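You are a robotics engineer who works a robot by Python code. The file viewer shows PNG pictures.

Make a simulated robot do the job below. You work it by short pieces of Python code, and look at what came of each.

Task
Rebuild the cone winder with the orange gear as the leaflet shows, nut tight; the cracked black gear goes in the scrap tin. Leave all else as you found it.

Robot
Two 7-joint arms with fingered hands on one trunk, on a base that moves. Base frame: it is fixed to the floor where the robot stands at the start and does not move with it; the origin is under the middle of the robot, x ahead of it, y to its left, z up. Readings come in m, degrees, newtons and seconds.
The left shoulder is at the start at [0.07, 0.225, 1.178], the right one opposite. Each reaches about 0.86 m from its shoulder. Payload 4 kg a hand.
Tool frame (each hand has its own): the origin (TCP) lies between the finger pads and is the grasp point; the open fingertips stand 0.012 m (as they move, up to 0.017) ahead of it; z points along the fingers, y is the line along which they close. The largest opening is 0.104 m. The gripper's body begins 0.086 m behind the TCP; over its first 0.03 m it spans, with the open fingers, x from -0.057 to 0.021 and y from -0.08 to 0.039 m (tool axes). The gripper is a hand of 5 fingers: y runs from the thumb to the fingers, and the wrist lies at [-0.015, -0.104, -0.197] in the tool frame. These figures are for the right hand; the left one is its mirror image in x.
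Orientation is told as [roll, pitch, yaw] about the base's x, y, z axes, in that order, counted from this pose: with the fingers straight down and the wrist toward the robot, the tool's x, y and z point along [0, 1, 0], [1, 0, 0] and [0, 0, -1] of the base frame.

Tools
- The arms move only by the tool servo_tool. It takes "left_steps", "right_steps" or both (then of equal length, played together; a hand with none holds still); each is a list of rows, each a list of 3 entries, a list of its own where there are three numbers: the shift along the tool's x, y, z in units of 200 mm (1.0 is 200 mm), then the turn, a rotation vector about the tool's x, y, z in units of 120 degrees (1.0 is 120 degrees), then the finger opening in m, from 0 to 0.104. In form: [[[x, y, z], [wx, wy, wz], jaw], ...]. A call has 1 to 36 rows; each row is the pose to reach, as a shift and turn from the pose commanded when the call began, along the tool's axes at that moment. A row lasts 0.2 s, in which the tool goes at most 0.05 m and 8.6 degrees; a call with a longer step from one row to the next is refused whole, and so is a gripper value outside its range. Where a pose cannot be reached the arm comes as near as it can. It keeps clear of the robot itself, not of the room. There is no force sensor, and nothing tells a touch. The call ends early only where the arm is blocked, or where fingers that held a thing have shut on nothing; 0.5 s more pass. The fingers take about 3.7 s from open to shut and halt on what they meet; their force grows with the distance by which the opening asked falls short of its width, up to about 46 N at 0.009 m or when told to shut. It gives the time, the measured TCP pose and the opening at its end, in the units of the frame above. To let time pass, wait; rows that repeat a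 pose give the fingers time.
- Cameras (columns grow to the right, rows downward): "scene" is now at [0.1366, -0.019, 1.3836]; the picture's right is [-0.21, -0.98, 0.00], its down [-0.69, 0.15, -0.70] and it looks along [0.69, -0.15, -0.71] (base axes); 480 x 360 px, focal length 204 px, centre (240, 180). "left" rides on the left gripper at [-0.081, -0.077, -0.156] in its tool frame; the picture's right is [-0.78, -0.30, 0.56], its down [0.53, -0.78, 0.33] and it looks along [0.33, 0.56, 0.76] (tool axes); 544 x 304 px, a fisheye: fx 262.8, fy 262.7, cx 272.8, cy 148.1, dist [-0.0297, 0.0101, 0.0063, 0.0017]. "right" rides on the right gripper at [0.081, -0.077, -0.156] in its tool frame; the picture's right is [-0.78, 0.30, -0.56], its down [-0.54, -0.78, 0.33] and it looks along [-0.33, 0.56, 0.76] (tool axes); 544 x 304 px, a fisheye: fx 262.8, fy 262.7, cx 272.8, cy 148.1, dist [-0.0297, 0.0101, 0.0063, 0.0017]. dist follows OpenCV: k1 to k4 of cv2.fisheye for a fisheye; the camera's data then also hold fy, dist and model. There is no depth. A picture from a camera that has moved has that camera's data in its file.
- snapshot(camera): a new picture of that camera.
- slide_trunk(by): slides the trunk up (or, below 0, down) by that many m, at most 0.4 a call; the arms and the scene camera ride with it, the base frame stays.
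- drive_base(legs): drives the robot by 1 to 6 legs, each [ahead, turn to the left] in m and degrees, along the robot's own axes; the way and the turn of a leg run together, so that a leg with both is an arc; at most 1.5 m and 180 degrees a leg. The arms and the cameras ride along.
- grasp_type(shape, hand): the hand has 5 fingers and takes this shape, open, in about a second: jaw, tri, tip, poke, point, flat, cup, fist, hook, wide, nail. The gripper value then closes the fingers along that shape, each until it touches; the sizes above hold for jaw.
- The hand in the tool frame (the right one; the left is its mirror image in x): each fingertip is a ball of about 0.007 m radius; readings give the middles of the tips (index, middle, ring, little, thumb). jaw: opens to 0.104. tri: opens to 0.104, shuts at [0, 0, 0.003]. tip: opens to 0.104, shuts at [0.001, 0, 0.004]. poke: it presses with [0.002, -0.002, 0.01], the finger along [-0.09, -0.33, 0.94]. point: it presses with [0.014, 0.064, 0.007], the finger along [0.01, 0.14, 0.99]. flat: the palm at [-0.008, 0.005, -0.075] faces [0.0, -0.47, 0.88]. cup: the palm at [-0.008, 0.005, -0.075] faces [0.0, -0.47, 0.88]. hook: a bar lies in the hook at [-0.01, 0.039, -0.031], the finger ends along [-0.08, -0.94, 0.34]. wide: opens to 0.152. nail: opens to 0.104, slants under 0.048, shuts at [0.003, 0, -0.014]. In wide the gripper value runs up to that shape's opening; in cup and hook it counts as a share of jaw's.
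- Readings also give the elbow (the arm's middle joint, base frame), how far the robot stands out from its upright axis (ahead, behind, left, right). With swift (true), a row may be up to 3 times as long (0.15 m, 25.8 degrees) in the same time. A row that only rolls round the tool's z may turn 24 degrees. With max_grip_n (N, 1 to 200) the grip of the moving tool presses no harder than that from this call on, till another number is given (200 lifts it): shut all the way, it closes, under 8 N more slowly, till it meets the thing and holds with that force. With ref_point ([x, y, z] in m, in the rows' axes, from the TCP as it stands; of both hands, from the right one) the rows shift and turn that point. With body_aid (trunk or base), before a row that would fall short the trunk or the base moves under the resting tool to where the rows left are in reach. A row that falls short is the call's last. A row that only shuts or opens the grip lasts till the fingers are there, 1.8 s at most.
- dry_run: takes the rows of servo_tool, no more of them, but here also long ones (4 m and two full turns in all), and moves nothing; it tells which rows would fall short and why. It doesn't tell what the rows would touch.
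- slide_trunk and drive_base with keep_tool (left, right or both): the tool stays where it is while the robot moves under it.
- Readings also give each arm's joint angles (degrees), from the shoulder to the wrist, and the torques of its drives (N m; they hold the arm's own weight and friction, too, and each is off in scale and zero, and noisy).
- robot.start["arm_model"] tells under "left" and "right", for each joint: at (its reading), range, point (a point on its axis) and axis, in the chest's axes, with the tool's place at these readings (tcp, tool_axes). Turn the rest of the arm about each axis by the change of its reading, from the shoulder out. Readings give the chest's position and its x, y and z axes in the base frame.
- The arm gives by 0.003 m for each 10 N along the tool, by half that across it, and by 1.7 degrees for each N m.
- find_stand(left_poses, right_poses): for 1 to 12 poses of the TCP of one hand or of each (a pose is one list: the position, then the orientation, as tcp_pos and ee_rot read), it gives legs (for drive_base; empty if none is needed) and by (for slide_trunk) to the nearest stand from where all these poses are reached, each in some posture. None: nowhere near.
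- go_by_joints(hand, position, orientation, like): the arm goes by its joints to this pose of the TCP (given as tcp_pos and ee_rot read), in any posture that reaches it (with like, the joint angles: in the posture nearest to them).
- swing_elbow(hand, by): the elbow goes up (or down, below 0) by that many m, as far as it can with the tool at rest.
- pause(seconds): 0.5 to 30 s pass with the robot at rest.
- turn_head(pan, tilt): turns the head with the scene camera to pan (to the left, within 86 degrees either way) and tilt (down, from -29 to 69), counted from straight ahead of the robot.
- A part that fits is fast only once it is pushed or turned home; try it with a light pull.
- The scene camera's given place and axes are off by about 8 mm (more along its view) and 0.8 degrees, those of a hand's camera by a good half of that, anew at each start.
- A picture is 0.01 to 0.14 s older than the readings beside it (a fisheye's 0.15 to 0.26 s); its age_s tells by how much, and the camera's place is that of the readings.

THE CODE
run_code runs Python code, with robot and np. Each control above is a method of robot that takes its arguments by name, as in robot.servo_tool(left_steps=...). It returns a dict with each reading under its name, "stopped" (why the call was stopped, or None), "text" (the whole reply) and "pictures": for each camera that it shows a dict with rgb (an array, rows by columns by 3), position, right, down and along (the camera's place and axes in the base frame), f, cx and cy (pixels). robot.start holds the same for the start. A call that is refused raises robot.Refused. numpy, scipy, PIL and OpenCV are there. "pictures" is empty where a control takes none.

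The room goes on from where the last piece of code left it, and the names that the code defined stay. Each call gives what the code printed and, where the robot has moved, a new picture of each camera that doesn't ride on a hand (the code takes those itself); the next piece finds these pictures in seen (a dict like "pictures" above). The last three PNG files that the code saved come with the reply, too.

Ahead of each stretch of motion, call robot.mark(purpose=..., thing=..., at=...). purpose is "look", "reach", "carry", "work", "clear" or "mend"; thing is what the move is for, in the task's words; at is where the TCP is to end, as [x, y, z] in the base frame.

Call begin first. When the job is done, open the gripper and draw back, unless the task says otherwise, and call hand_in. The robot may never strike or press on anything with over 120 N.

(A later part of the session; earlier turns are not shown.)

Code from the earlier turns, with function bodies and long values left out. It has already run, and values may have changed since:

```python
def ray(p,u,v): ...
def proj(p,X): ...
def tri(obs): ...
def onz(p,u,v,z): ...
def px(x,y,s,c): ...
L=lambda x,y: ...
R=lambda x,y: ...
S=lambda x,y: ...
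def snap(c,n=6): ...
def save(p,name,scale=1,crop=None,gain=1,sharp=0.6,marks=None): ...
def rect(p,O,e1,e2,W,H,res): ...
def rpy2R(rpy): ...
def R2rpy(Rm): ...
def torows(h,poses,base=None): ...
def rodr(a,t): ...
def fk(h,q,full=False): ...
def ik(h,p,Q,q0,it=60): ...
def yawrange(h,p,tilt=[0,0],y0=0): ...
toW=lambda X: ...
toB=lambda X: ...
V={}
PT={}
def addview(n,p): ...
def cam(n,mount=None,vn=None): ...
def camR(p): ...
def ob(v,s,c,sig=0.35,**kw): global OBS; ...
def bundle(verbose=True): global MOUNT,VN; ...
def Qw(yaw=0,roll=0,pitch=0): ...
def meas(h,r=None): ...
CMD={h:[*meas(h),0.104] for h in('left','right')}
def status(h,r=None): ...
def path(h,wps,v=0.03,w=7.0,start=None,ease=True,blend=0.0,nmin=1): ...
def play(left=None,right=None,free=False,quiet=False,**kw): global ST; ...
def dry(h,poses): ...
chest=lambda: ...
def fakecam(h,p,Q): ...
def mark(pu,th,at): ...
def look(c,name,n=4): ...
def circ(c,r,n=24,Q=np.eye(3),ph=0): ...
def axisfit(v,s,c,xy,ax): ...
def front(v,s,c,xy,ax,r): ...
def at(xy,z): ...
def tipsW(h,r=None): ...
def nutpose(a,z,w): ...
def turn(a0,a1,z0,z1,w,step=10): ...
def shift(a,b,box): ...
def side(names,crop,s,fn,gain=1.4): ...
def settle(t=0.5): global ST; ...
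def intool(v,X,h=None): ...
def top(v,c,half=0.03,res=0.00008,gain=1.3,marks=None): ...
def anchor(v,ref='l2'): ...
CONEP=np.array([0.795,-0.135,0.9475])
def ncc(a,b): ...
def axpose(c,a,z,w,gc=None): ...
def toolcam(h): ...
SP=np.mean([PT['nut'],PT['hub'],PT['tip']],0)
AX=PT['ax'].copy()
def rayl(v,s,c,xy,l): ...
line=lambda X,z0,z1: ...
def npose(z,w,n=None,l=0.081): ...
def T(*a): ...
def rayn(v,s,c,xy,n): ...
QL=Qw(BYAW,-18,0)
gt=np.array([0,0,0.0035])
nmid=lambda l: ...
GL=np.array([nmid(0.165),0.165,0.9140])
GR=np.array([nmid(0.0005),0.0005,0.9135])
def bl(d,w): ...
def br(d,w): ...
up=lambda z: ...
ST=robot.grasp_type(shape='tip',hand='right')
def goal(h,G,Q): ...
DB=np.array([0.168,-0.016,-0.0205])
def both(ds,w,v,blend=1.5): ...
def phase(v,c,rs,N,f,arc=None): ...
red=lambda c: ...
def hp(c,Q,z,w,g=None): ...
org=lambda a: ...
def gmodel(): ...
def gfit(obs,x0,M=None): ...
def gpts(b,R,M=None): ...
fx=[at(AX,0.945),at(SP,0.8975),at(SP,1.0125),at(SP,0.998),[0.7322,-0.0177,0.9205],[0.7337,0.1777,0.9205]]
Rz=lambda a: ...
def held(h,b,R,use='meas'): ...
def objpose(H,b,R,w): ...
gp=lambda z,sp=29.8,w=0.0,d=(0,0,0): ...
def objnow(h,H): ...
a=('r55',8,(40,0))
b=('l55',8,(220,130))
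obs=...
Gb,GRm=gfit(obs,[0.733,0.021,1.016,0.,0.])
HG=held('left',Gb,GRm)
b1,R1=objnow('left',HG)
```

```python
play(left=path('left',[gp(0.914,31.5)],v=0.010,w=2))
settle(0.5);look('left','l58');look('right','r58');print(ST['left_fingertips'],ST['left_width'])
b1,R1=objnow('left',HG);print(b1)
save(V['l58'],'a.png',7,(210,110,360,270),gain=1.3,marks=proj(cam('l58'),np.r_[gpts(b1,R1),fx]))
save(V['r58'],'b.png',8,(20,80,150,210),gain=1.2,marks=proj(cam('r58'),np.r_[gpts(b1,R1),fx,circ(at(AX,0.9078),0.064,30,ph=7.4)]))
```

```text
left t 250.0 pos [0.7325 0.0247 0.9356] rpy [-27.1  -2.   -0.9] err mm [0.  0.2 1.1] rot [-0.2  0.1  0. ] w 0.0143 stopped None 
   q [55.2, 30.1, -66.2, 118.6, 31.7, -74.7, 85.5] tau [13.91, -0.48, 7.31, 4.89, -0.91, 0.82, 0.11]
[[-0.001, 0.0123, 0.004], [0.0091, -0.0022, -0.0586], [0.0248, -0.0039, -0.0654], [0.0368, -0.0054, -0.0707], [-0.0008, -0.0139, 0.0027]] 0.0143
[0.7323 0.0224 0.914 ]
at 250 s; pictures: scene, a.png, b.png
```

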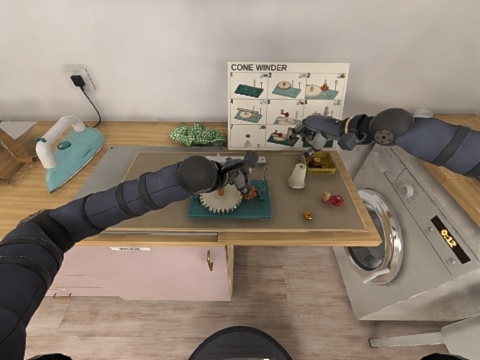

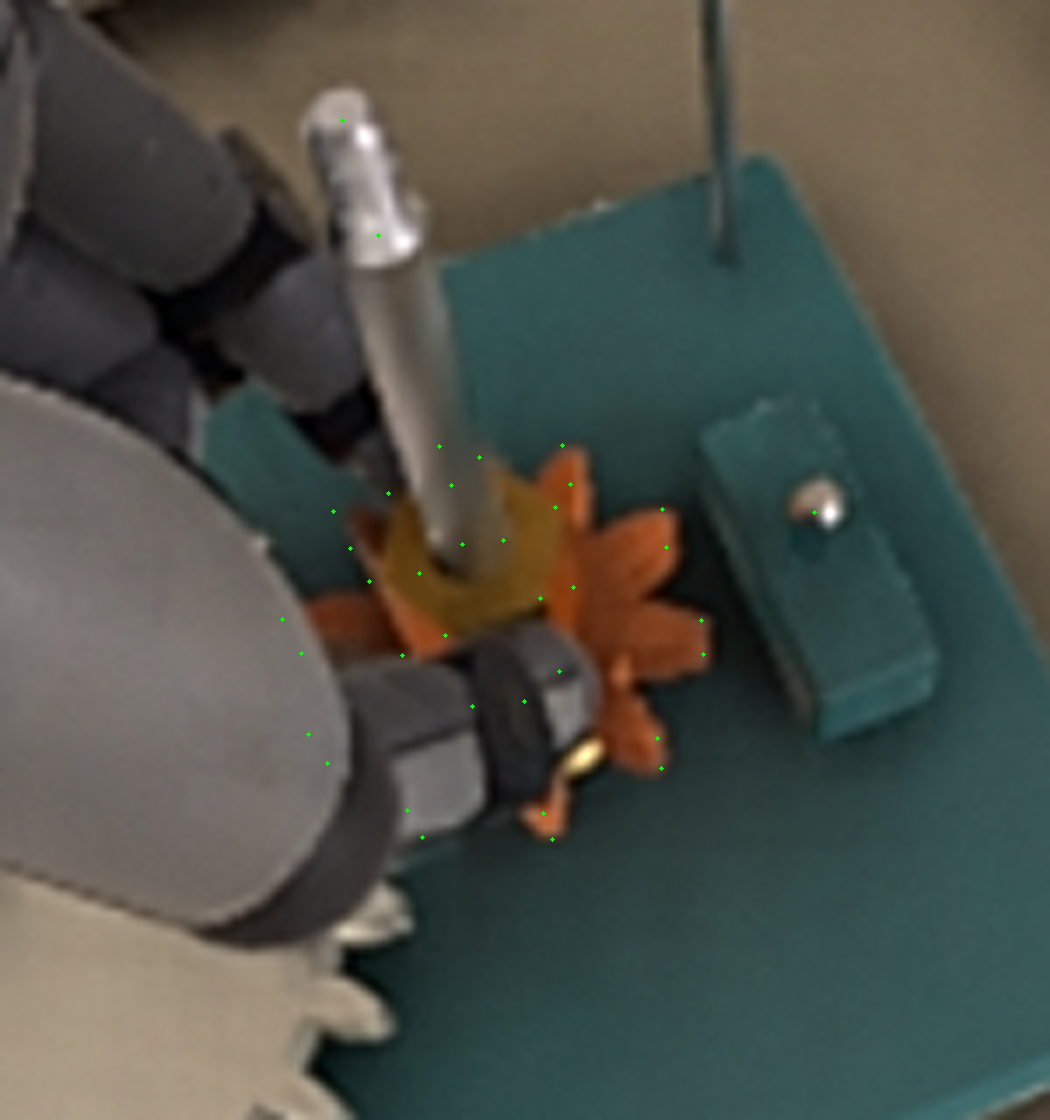

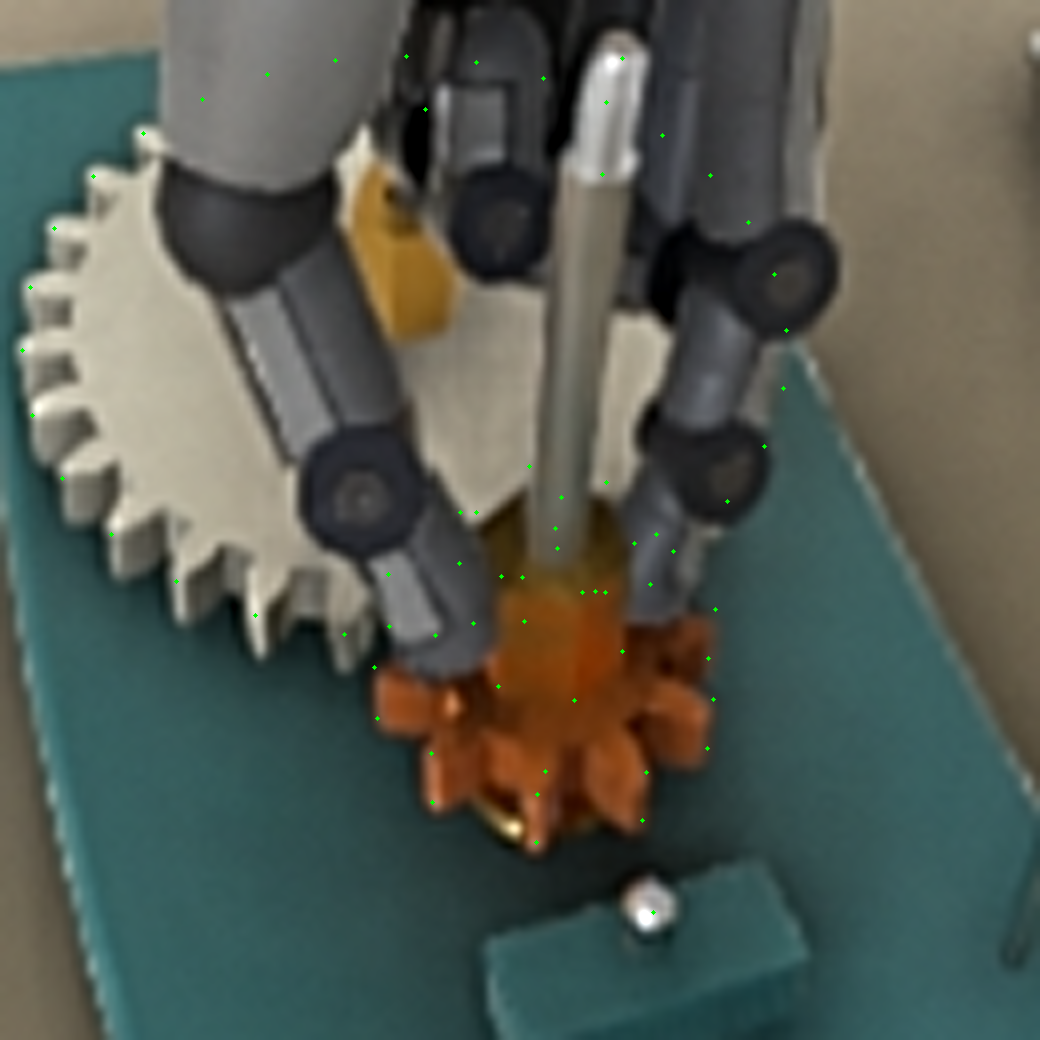

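```python
play(left=path('left',[gp(0.8985,30.5)],v=0.004,w=2))
settle(0.5);look('left','l59');look('right','r59');print(ST['left_fingertips'],ST['left_width'])
b1,R1=objnow('left',HG);print(b1)
save(V['l59'],'a.png',7,(210,110,360,270),gain=1.3,marks=proj(cam('l59'),np.r_[gpts(at(SP,0.8978),R1),fx]))
save(V['r59'],'b.png',8,(20,80,150,210),gain=1.2,marks=proj(cam('r59'),np.r_[gpts(at(SP,0.8978),R1),fx,circ(at(AX,0.9078),0.064,30,ph=7.4)]))
```

```text
left t 251.7 pos [0.7323 0.0235 0.9219] rpy [-27.1  -2.2  -1.9] err mm [-0.2 -1.   2.9] rot [-0.2 -0.1  0. ] w 0.0147 stopped None 
   q [53.7, 30.6, -66.8, 117.6, 30.7, -72.0, 84.3] tau [11.43, 0.93, 5.59, 3.41, -0.47, 0.3, -0.08]
[[-0.0011, 0.0118, 0.0033], [0.0091, -0.0022, -0.0586], [0.0248, -0.0039, -0.0654], [0.0368, -0.0054, -0.0707], [-0.0013, -0.0144, 0.0023]] 0.0147
[0.7321 0.0213 0.9002]
at 252 s; pictures: scene, a.png, b.png
```

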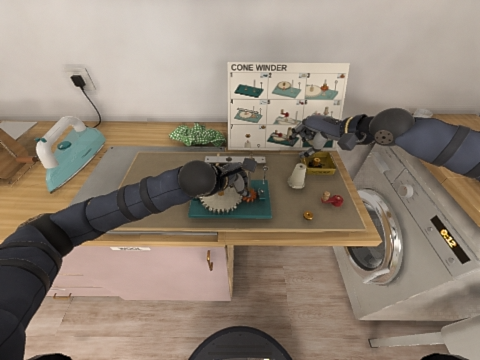

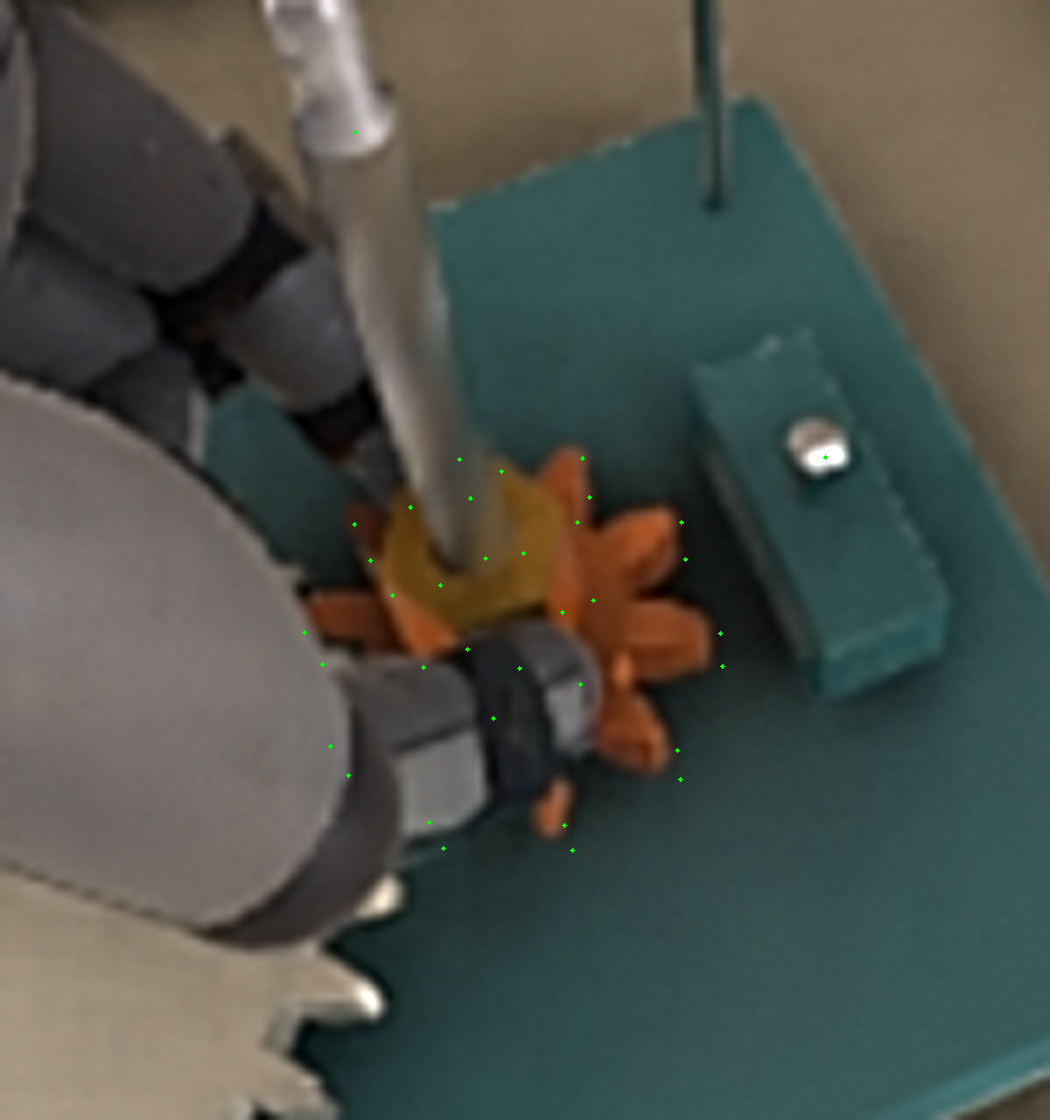

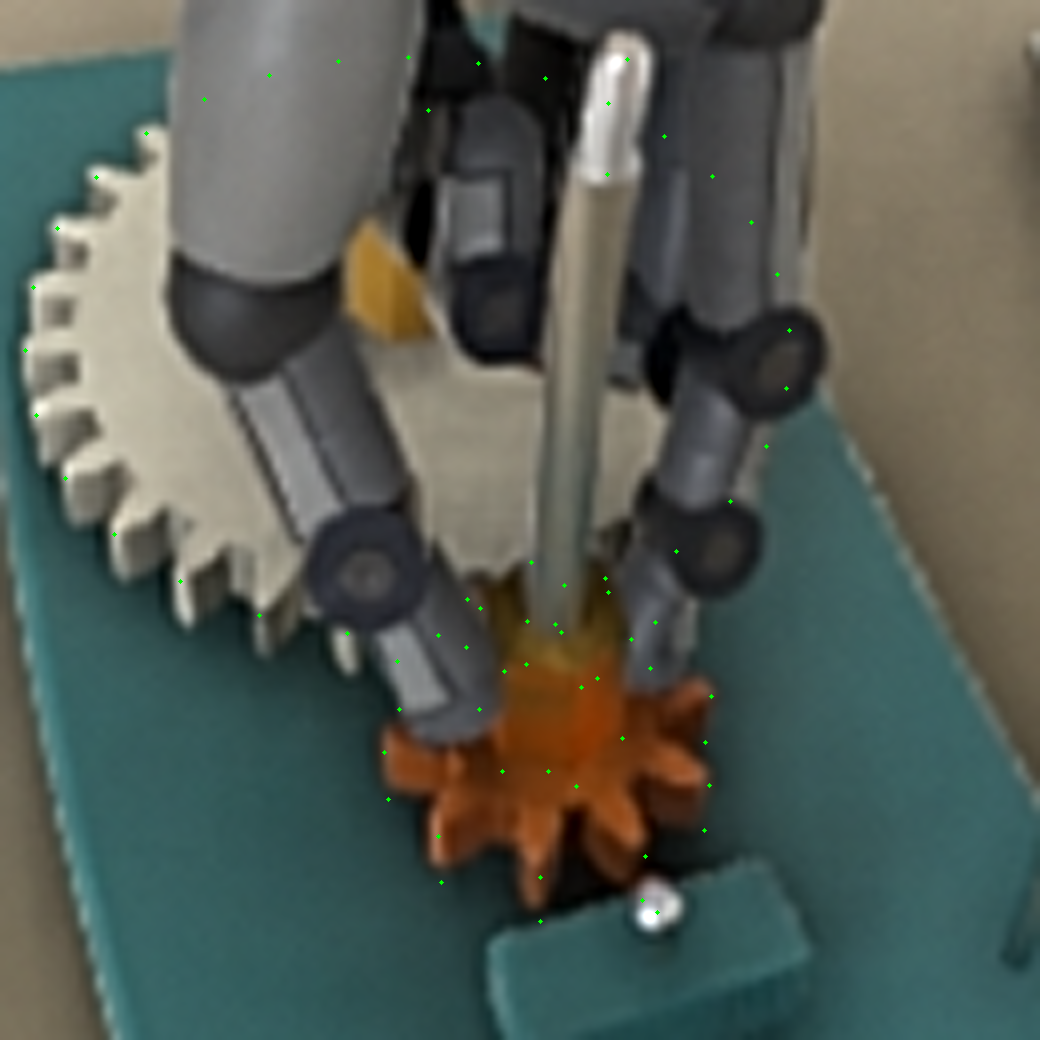

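```python
p0,Q0,_=CMD['left']
mark('clear','orange gear',p0+up(0.004))
play(left=[(p0+up(0.001),Q0,0.022),(p0+up(0.002),Q0,0.029),(p0+up(0.004),Q0,0.036)])
settle(0.5);look('left','l60');look('right','r60');print(ST['left_fingertips'],ST['left_width'])
save(V['l60'],'a.png',7,(210,110,360,270),gain=1.3,marks=proj(cam('l60'),np.r_[gpts(at(SP,0.8978),R1),fx]))
save(V['r60'],'b.png',8,(20,80,150,210),gain=1.2,marks=proj(cam('r60'),np.r_[gpts(at(SP,0.8978),R1),fx,circ(at(AX,0.9078),0.064,30,ph=7.4)]))
```

```text
left t 253.8 pos [0.7331 0.0245 0.9239] rpy [-27.   -2.1  -1.9] err mm [ 0.7 -0.1  0.9] rot [-0.1 -0.   0. ] w 0.0366 stopped None 
   q [53.9, 30.5, -66.6, 117.7, 31.1, -72.5, 84.3] tau [13.96, -0.61, 6.82, 4.97, -0.71, 0.87, 0.09]
[[0.0006, 0.0251, 0.0034], [0.0081, -0.0038, -0.0483], [0.0246, -0.0067, -0.0552], [0.0378, -0.0078, -0.0613], [-0.0006, -0.0259, 0.0025]] 0.0374
at 254 s; pictures: scene, a.png, b.png
```

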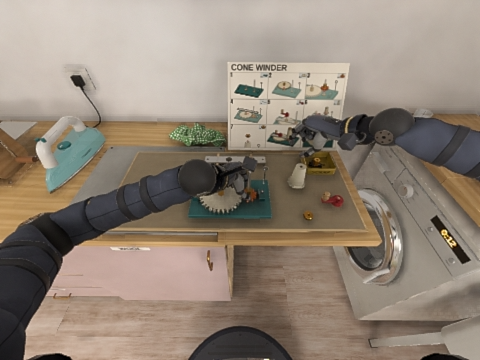

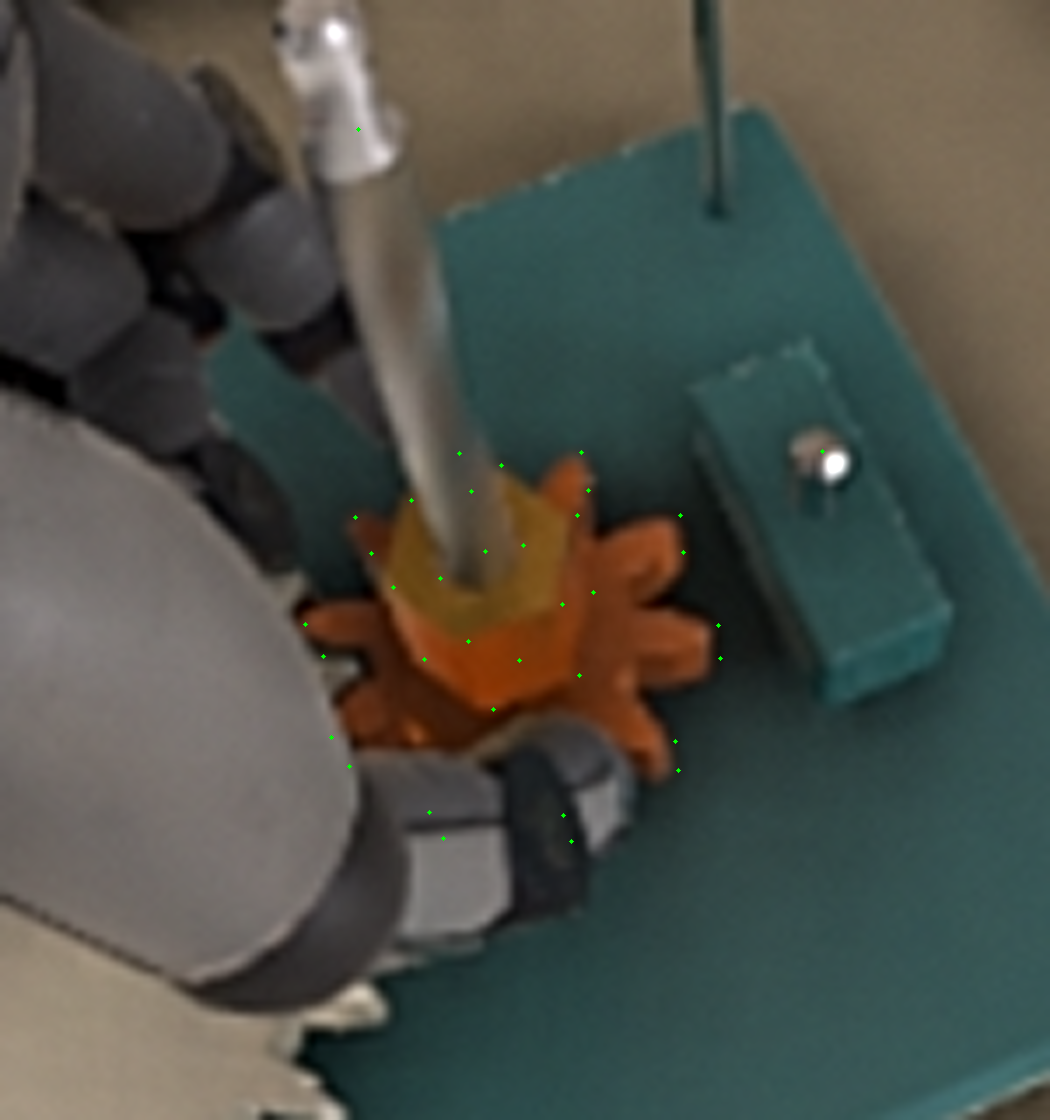

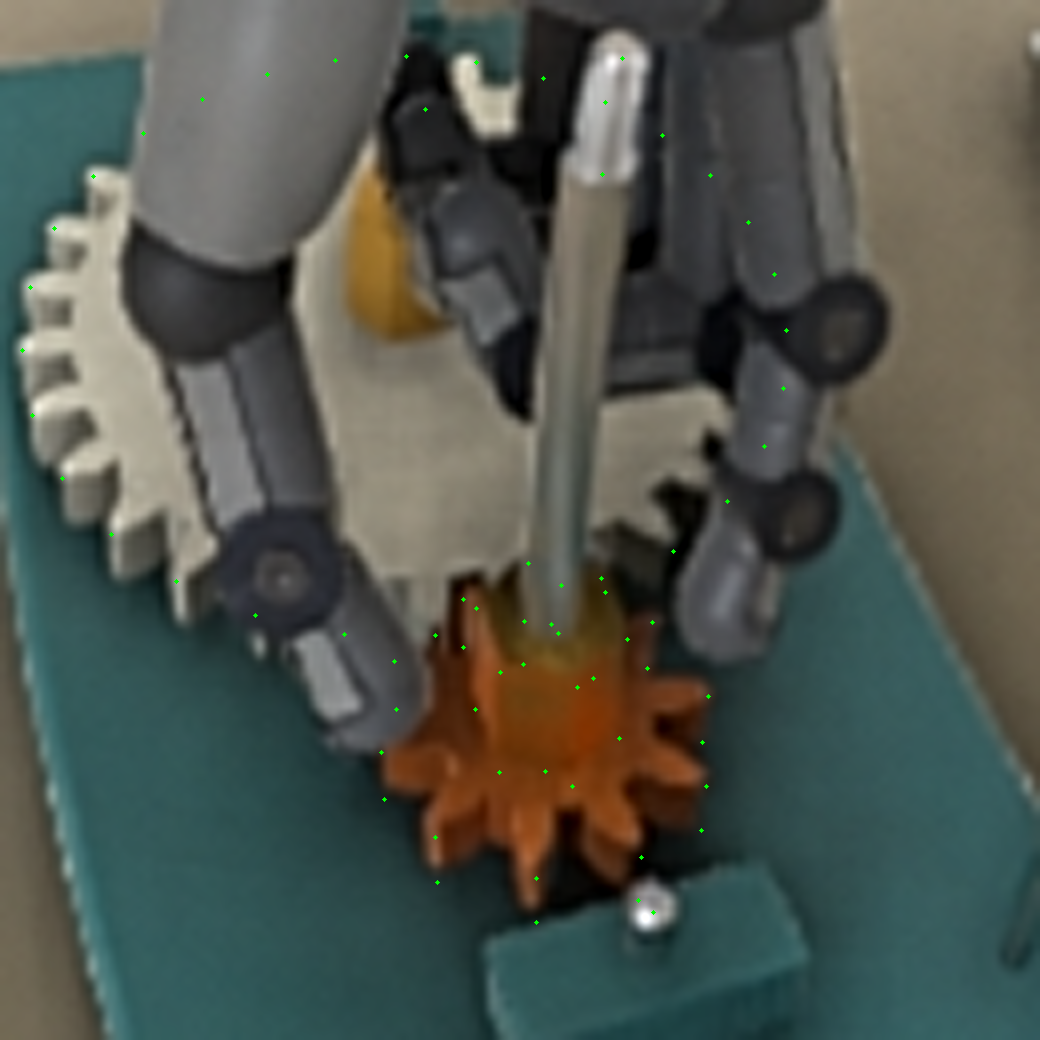

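```python
p0,Q0,_=CMD['left']
LM=np.array([0.765,0.062,0.985])
mark('clear','orange gear',LM)
play(left=path('left',[(p0+[0,0.004,0.022],Q0,0.036),(p0+[0.001,0.022,0.052],Q0,0.04),(LM,Qw(-1,-22),0.046)],v=[0.012,0.018,0.02],blend=1.0))
settle(0.5);look('left','l61');look('right','r61')
save(V['l61'],'a.png',6,(230,130,410,304),gain=1.3,marks=proj(cam('l61'),np.r_[gpts(at(SP,0.8978),R1),fx,circ(at(AX,0.9078),0.064,30,ph=7.4)]))
save(V['r61'],'b.png',8,(20,80,150,210),gain=1.2)
print([ (k,V[k]['st']['clock']) for k in V if 'st' in V[k] and k[1:].isdigit() and 40<int(k[1:])<52])
```

```text
left t 256.1 pos [0.7661 0.0617 0.9868] rpy [-22.1  -0.1  -1. ] err mm [ 1.1 -0.3  1.8] rot [-0.1 -0.1 -0. ] w 0.0448 stopped None 
   q [64.4, 32.0, -62.3, 114.1, 44.9, -79.8, 77.8] tau [15.28, -0.27, 7.07, 3.52, -0.54, 0.76, 0.07]
[('r41', 200.5), ('l41', 200.5), ('r42', 203.9), ('l42', 203.9), ('r43', 209.2), ('l43', 209.2), ('r44', 211.0), ('l44', 211.0), ('r45', 215.5), ('l45', 215.5), ('r46', 218.5), ('r47', 220.5), ('l47', 220.5), ('r48', 223.0), ('r49', 226.2), ('r50', 229.3), ('r51', 232.6), ('l51', 232.6)]
at 257 s; pictures: scene, a.png, b.png
```

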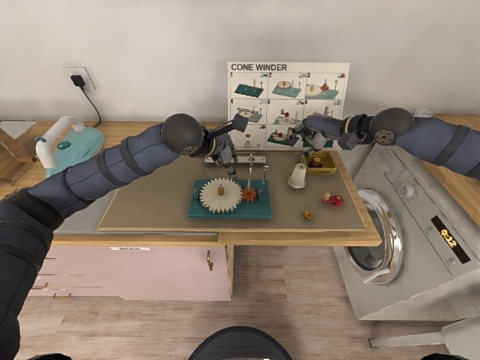

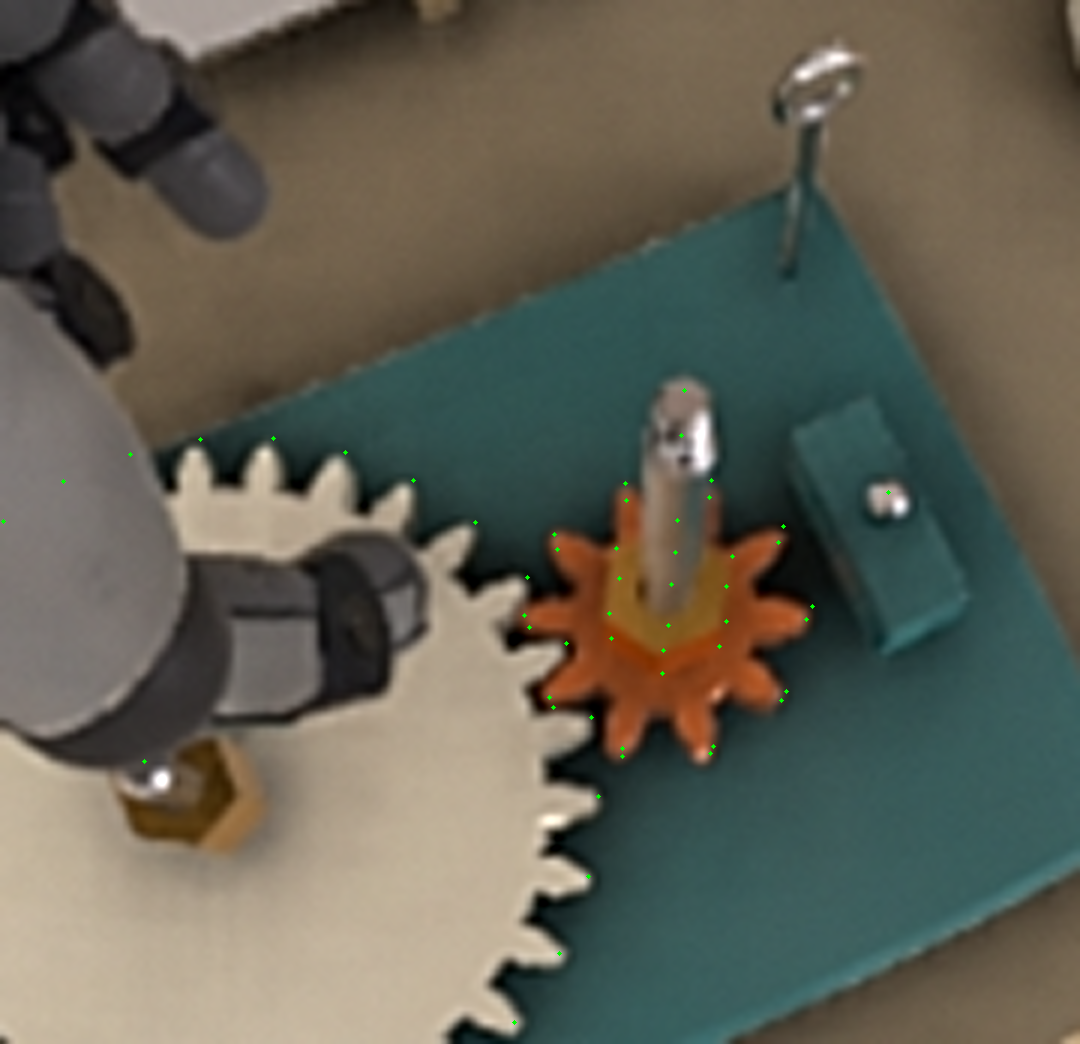

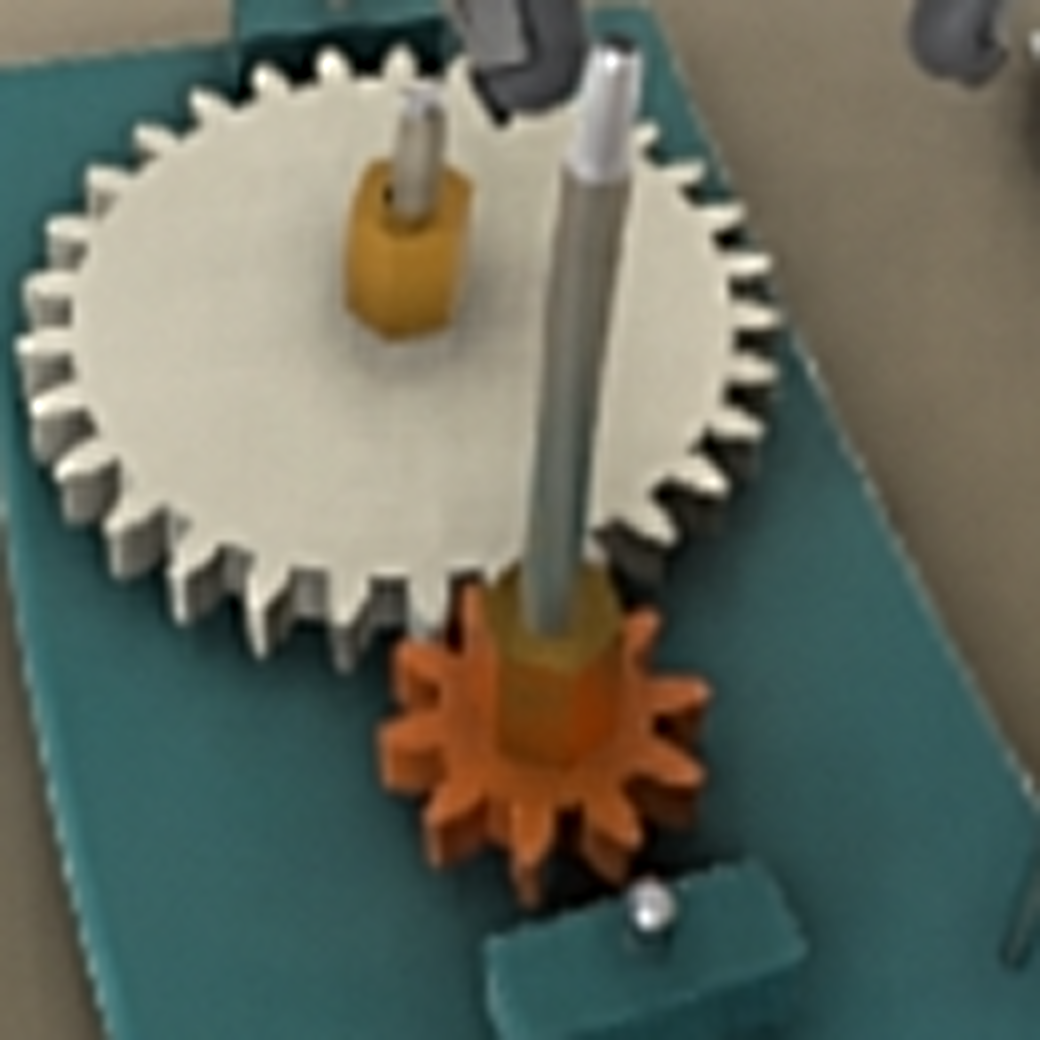

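```python
a=('r61',8,(20,80));b=('l61',6,(230,130))
for nm,ra,lb in [('o245 top',(524,866),(782,700)),('o245 bot',(527,906),(780,703)),('o281 top',(636,843),(810,615)),('o317 top',(703,776),(783,534)),('o209 top',(429,822),(703,758)),('o353',(710,690),(708,490)),
 ('b247 top',(342,620),(598,800)),('b247 bot',(343,668),(598,803)),('b235 top',(253,603),(590,882)),('b223',(175,570),(563,958)),('b211',(108,525),(520,1028)),('b307',(724,490),(410,484)),('b319',(760,430),(340,458)),('b295',(672,542),(472,525))]:
    print(nm,T((*a,ra),(*b,lb)))
ims=[]
for k in ['r43','r44','r45','r61']:
    u=proj(cam(k),at(SP,0.91)).astype(int);print(k,u,cam(k)['position'])
save(V['r43'],'a.png',2);save(V['l45'],'b.png',2)
```

```text
o245 top (array([0.7178, 0.0079, 0.8984]), [array([-5.3,  1.2]), array([-1.5, -5.7])])
o245 bot (array([0.7183, 0.0073, 0.8899]), [array([-5. ,  1.2]), array([-1.4, -5.3])])
o281 top (array([ 0.729 , -0.0009,  0.9103]), [array([-7. ,  1.6]), array([-1.8, -7.5])])
o317 top (array([ 0.74  , -0.0006,  0.9196]), [array([-5.6,  1.5]), array([-1.5, -6. ])])
o209 top (array([0.7121, 0.0239, 0.8898]), [array([-2.4,  0.6]), array([-0.8, -2.7])])
o353 (array([0.7479, 0.0087, 0.9236]), [array([-2.6,  0.8]), array([-0.8, -2.9])])
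b247 top (array([0.708 , 0.0439, 0.9104]), [array([-0.3,  0.1]), array([-0.1, -0.4])])
b247 bot (array([0.7082, 0.044 , 0.9005]), [array([-0.,  0.]), array([-0., -0.])])
b235 top (array([0.696 , 0.05  , 0.9105]), [array([-0.4,  0.1]), array([-0.1, -0.5])])
b223 (array([0.6861, 0.0583, 0.9107]), [array([-0.4,  0.1]), array([-0.2, -0.5])])
b211 (array([0.6778, 0.0684, 0.9109]), [array([-0.4,  0.1]), array([-0.1, -0.5])])
b307 (array([0.7712, 0.0526, 0.9096]), [array([-0.2,  0.1]), array([-0.1, -0.3])])
b319 (array([0.7806, 0.0621, 0.9103]), [array([-0.4,  0.1]), array([-0.1, -0.4])])
b295 (array([0.7602, 0.0455, 0.9091]), [array([-0.2,  0.1]), array([-0.1, -0.2])])
r43 [133 404] [0.8192 0.0357 1.064 ]
r44 [133 403] [0.8179 0.0358 1.0639]
r45 [263 210] [0.6686 0.0737 1.1288]
r61 [ 88 168] [ 0.6676 -0.1449  1.139 ]
at 257 s; pictures: a.png, b.png
```

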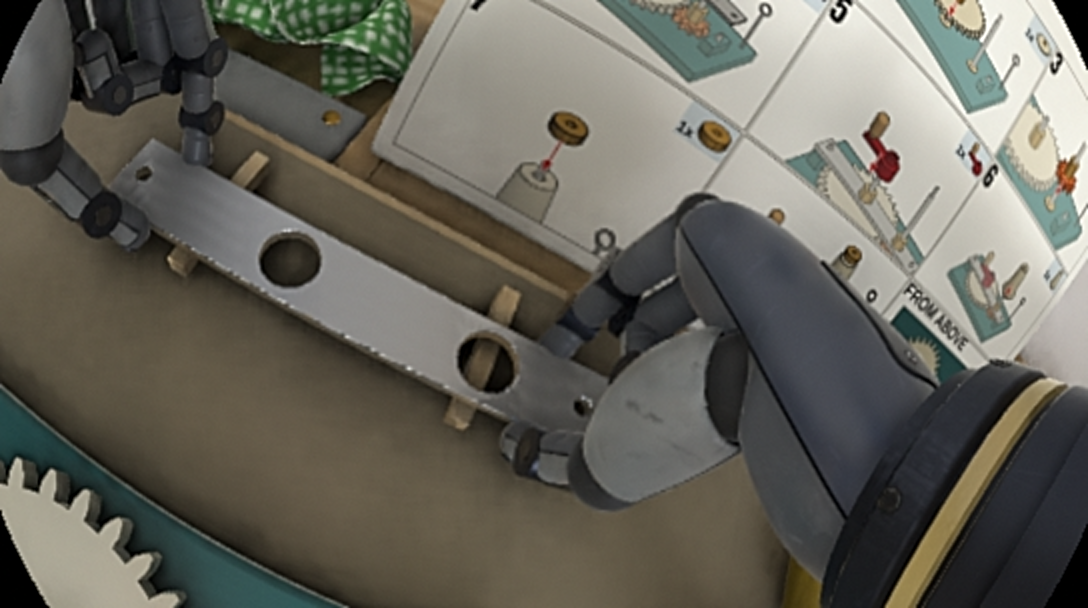

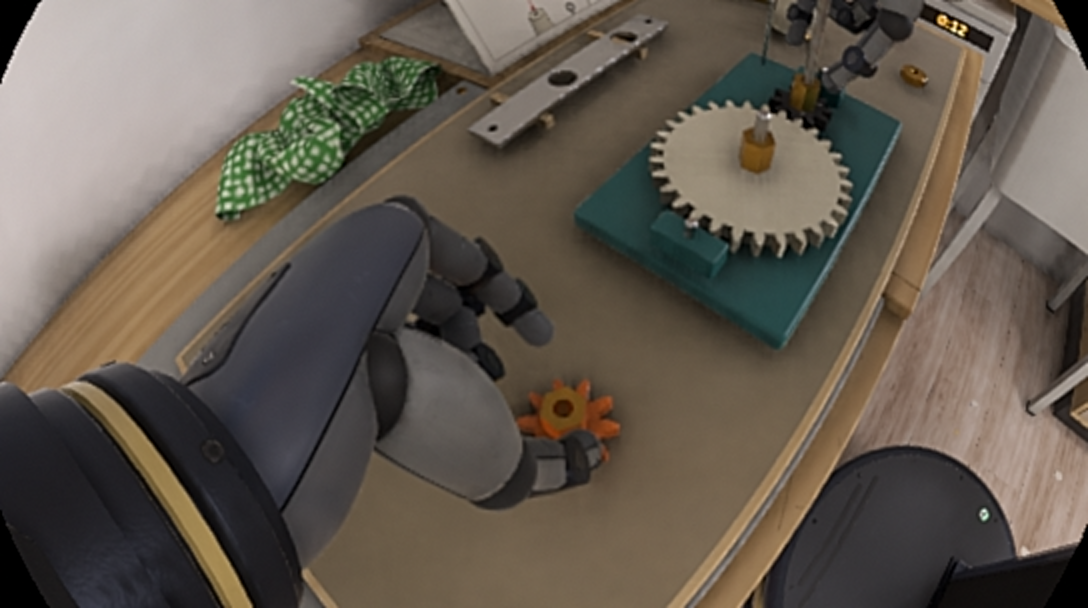

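```python
for nm,ra,lb in [('o245 top',(524,866),(810,615)),('o245 bot',(527,906),(806,620)),('o281 top',(636,843),(783,534)),('o317 top',(703,776),(710,488)),('o209 top',(429,822),(782,700)),('o173',(381,738),(703,758)),('o353',(710,690),(622,488))]:
    print(nm,T((*a,ra),(*b,lb)))
# bridge on the sticks: compare with the release pose
print(DB,GL,GR,gt)
for k in ('r43','r44','l43','l44'): print(k,V[k]['cmd']['left'][0],V[k]['cmd']['right'][0],meas('left',V[k]['st'])[0],meas('right',V[k]['st'])[0],V[k]['st']['left_width'],V[k]['st']['right_width'])
def brpts(d,z=0.9164): return np.r_[circ(at(AX,z),0.012,12),circ(at(SP,z),0.012,12),[at(PT[k],z) for k in('hL','hR','pBL','pBR','pFL','pFR')]]+d
save(V['r44'],'a.png',4,(40,50,330,250),gain=1.3,marks=proj(cam('r44'),brpts(DB)))
save(V['l44'],'b.png',3,(150,0,500,250),gain=1.3,marks=proj(cam('l44'),brpts(DB)))
```

```text
o245 top (array([0.7215, 0.0005, 0.9094]), [array([-0.,  0.]), array([-0., -0.])])
o245 bot (array([ 0.722 , -0.    ,  0.9011]), [array([ 0.2, -0.1]), array([0.1, 0.2])])
o281 top (array([ 0.7365, -0.0013,  0.91  ]), [array([-0.5,  0.2]), array([-0.2, -0.5])])
o317 top (array([0.7495, 0.0063, 0.909 ]), [array([-0.5,  0.2]), array([-0.2, -0.6])])
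o209 top (array([0.7109, 0.0105, 0.9093]), [array([-0.4,  0.1]), array([-0.1, -0.4])])
o173 (array([0.7082, 0.0258, 0.9079]), [array([-0.8,  0.2]), array([-0.3, -0.9])])
o353 (array([0.7562, 0.0197, 0.9083]), [array([-0.5,  0.2]), array([-0.2, -0.6])])
[ 0.168  -0.016  -0.0215] [0.7333 0.1655 0.914 ] [0.7321 0.0005 0.9138] [0.     0.     0.0035]
r43 [0.9013 0.1506 0.8968] [ 0.9001 -0.0161  0.8967] [0.9016 0.1491 0.8982] [ 0.9005 -0.0178  0.8967] 0.0249 0.0242
r44 [0.9013 0.1506 0.8958] [ 0.9001 -0.0161  0.8957] [0.9025 0.1501 0.8978] [ 0.9008 -0.0168  0.8943] 0.0467 0.0447
l43 [0.9013 0.1506 0.8968] [ 0.9001 -0.0161  0.8967] [0.9016 0.1491 0.8982] [ 0.9005 -0.0178  0.8967] 0.0249 0.0242
l44 [0.9013 0.1506 0.8958] [ 0.9001 -0.0161  0.8957] [0.9025 0.1501 0.8978] [ 0.9008 -0.0168  0.8943] 0.0467 0.0447
at 257 s; pictures: a.png, b.png
```

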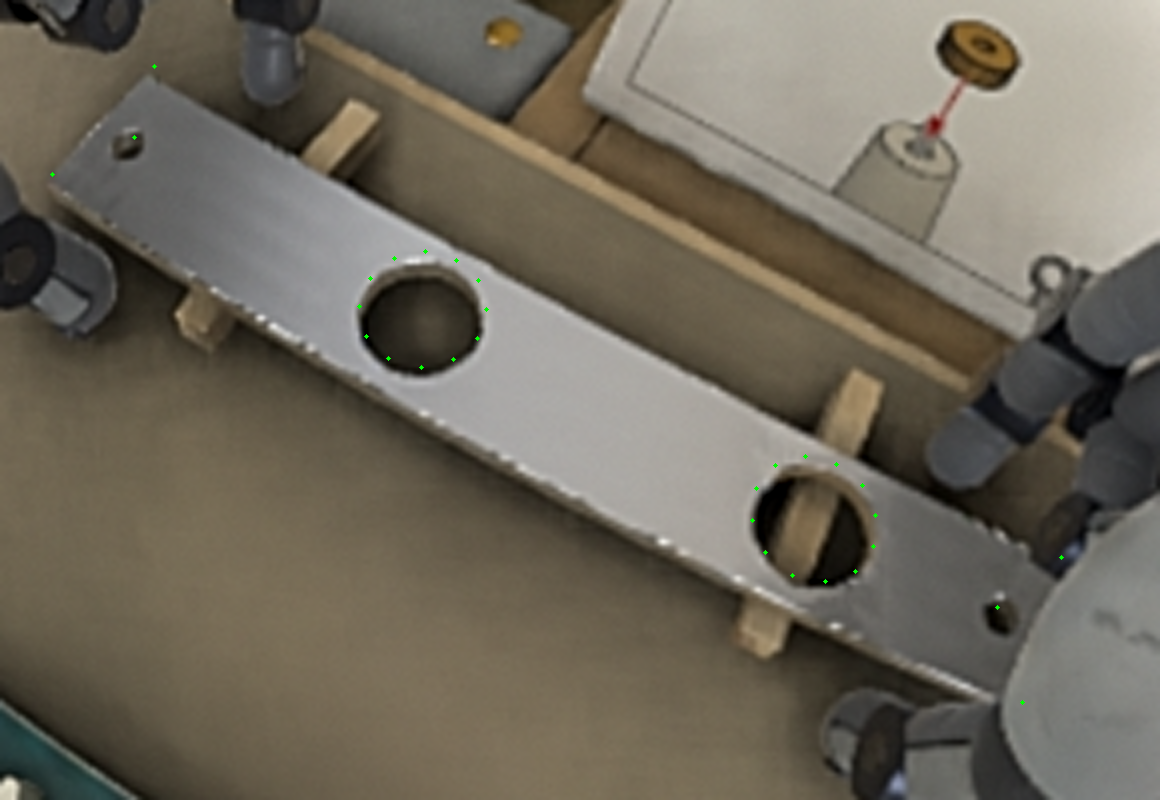

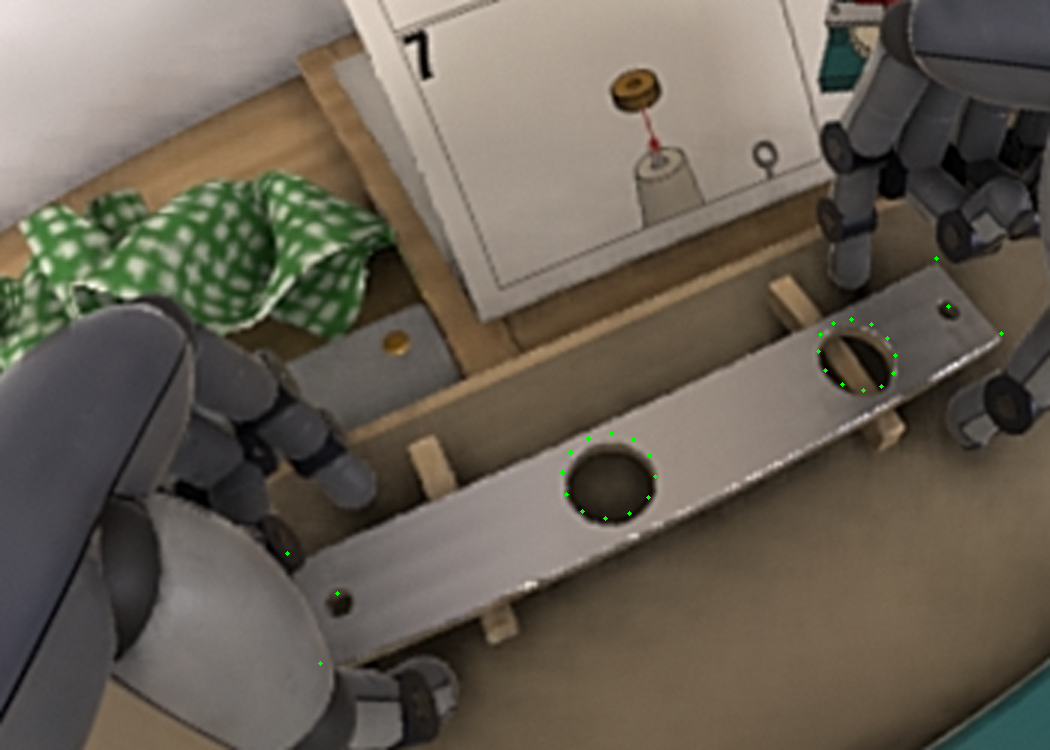

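```python
a=('r44',4,(40,50));b=('l44',3,(150,0))
hs=[T((*a,p),(*b,q))[0] for p,q in [((128,144),(339,602)),((421,317),(611,483)),((813,527),(857,360)),((1000,616),(949,310))]]
ref=[at(PT['hL'],0.9164),at(AX,0.9164),at(SP,0.9164),at(PT['hR'],0.9164)]
for h_,r_ in zip(hs,ref): print(h_,h_-r_)
for k in ('r37','r38','r39','r40','r41','r42'):
    if k in V and 'st' in V[k]: print(k,V[k]['st']['clock'],V[k]['cmd']['left'][0],V[k]['cmd']['right'][0],meas('left',V[k]['st'])[0],meas('right',V[k]['st'])[0],V[k]['st']['left_width'],V[k]['st']['right_width'])
print(CMD['right'][0],CONEP)
```

```text
[0.8998 0.1622 0.8939] [ 0.1662 -0.0155 -0.0225]
[0.9001 0.0866 0.8924] [ 0.167  -0.0161 -0.024 ]
[0.9003 0.0043 0.8912] [ 0.1679 -0.017  -0.0252]
[ 0.9005 -0.0362  0.8911] [ 0.1683 -0.0186 -0.0253]
r37 180.1 [0.7331 0.0833 0.907 ] [ 0.8149 -0.1398  1.0151] [0.7331 0.0835 0.9106] [ 0.814  -0.1397  1.0139] 0.0256 0.0503
r38 182.0 [0.7329 0.084  0.914 ] [ 0.8149 -0.1398  1.0151] [0.7331 0.084  0.9138] [ 0.815  -0.1405  1.0146] 0.0 0.0503
r39 193.8 [0.7335 0.1662 0.9472] [0.7322 0.     0.9466] [0.7332 0.1663 0.9468] [0.7317 0.0002 0.9456] 0.0438 0.0425
r40 198.2 [0.7333 0.1666 0.9173] [ 0.7321 -0.0001  0.9172] [0.7337 0.1664 0.9185] [ 0.7316 -0.002   0.9171] 0.0269 0.0257
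r41 200.5 [0.734  0.1666 0.9313] [ 0.7328 -0.0001  0.9312] [0.7343 0.1664 0.9325] [ 0.7333 -0.0016  0.9306] 0.0261 0.0244
r42 203.9 [0.734  0.1666 1.0323] [ 0.7328 -0.0001  1.0322] [0.7355 0.1655 1.0326] [ 0.7331 -0.002   1.0324] 0.0249 0.0242
[ 0.8149 -0.1149  1.0152] [ 0.795 -0.135  0.945]
at 257 s; pictures: none, as the robot has not moved
```

```python
DL=np.array([0.1665,-0.016,-0.0225]);DR=np.array([0.1677,-0.016,-0.0215])
mark('reach','bridge',br(DR,0)[0])
pl=path('left',[((0.875,0.14,0.975),QL,0.045),bl(DL+up(0.035),0.045),bl(DL,0.044)],v=[0.03,0.02,0.011],blend=1.2)
pr=path('right',[((0.885,-0.035,0.985),Qw(5,10,-3),0.045),br(DR+up(0.035),0.045),br(DR,0.044)],v=[0.03,0.02,0.011],w=7.5,blend=1.2)
print(len(pl),len(pr))
play(left=pl,right=pr)
settle(0.5);look('left','l62');look('right','r62')
print(tipsW('left')[[0,4]],tipsW('right')[[0,4]])
save(V['r62'],'a.png',4,(20,40,310,250),gain=1.3)
save(V['l62'],'b.png',3,(170,0,520,260),gain=1.3)
```

```text
12 12
left t 259.4 pos [0.8994 0.1505 0.896 ] rpy [-17.9   0.   -0.3] err mm [-0.4 -0.1  1.2] rot [ 0.1 -0.  -0. ] w 0.0448 stopped None 
   q [61.9, 31.6, -63.0, 82.4, 49.1, -59.5, 52.6] tau [18.03, 1.06, 7.59, 4.56, -0.26, 1.12, 0.05]
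right t 259.4 pos [ 0.8991 -0.0169  0.896 ] rpy [ 9.9 -0.1 -0.4] err mm [-0.8 -0.8  0.3] rot [-0.1 -0.1 -0.1] w 0.0439 stopped None 
   q [81.6, 25.3, -92.9, 79.7, 53.3, -56.1, 70.0] tau [17.45, -0.19, 7.38, -1.27, -0.6, 0.57, -0.06]
[[0.9297 0.1493 0.8913]
 [0.8692 0.1497 0.893 ]] [[ 0.9285 -0.0155  0.8922]
 [ 0.8691 -0.0157  0.8932]]
at 260 s; pictures: scene, a.png, b.png
```

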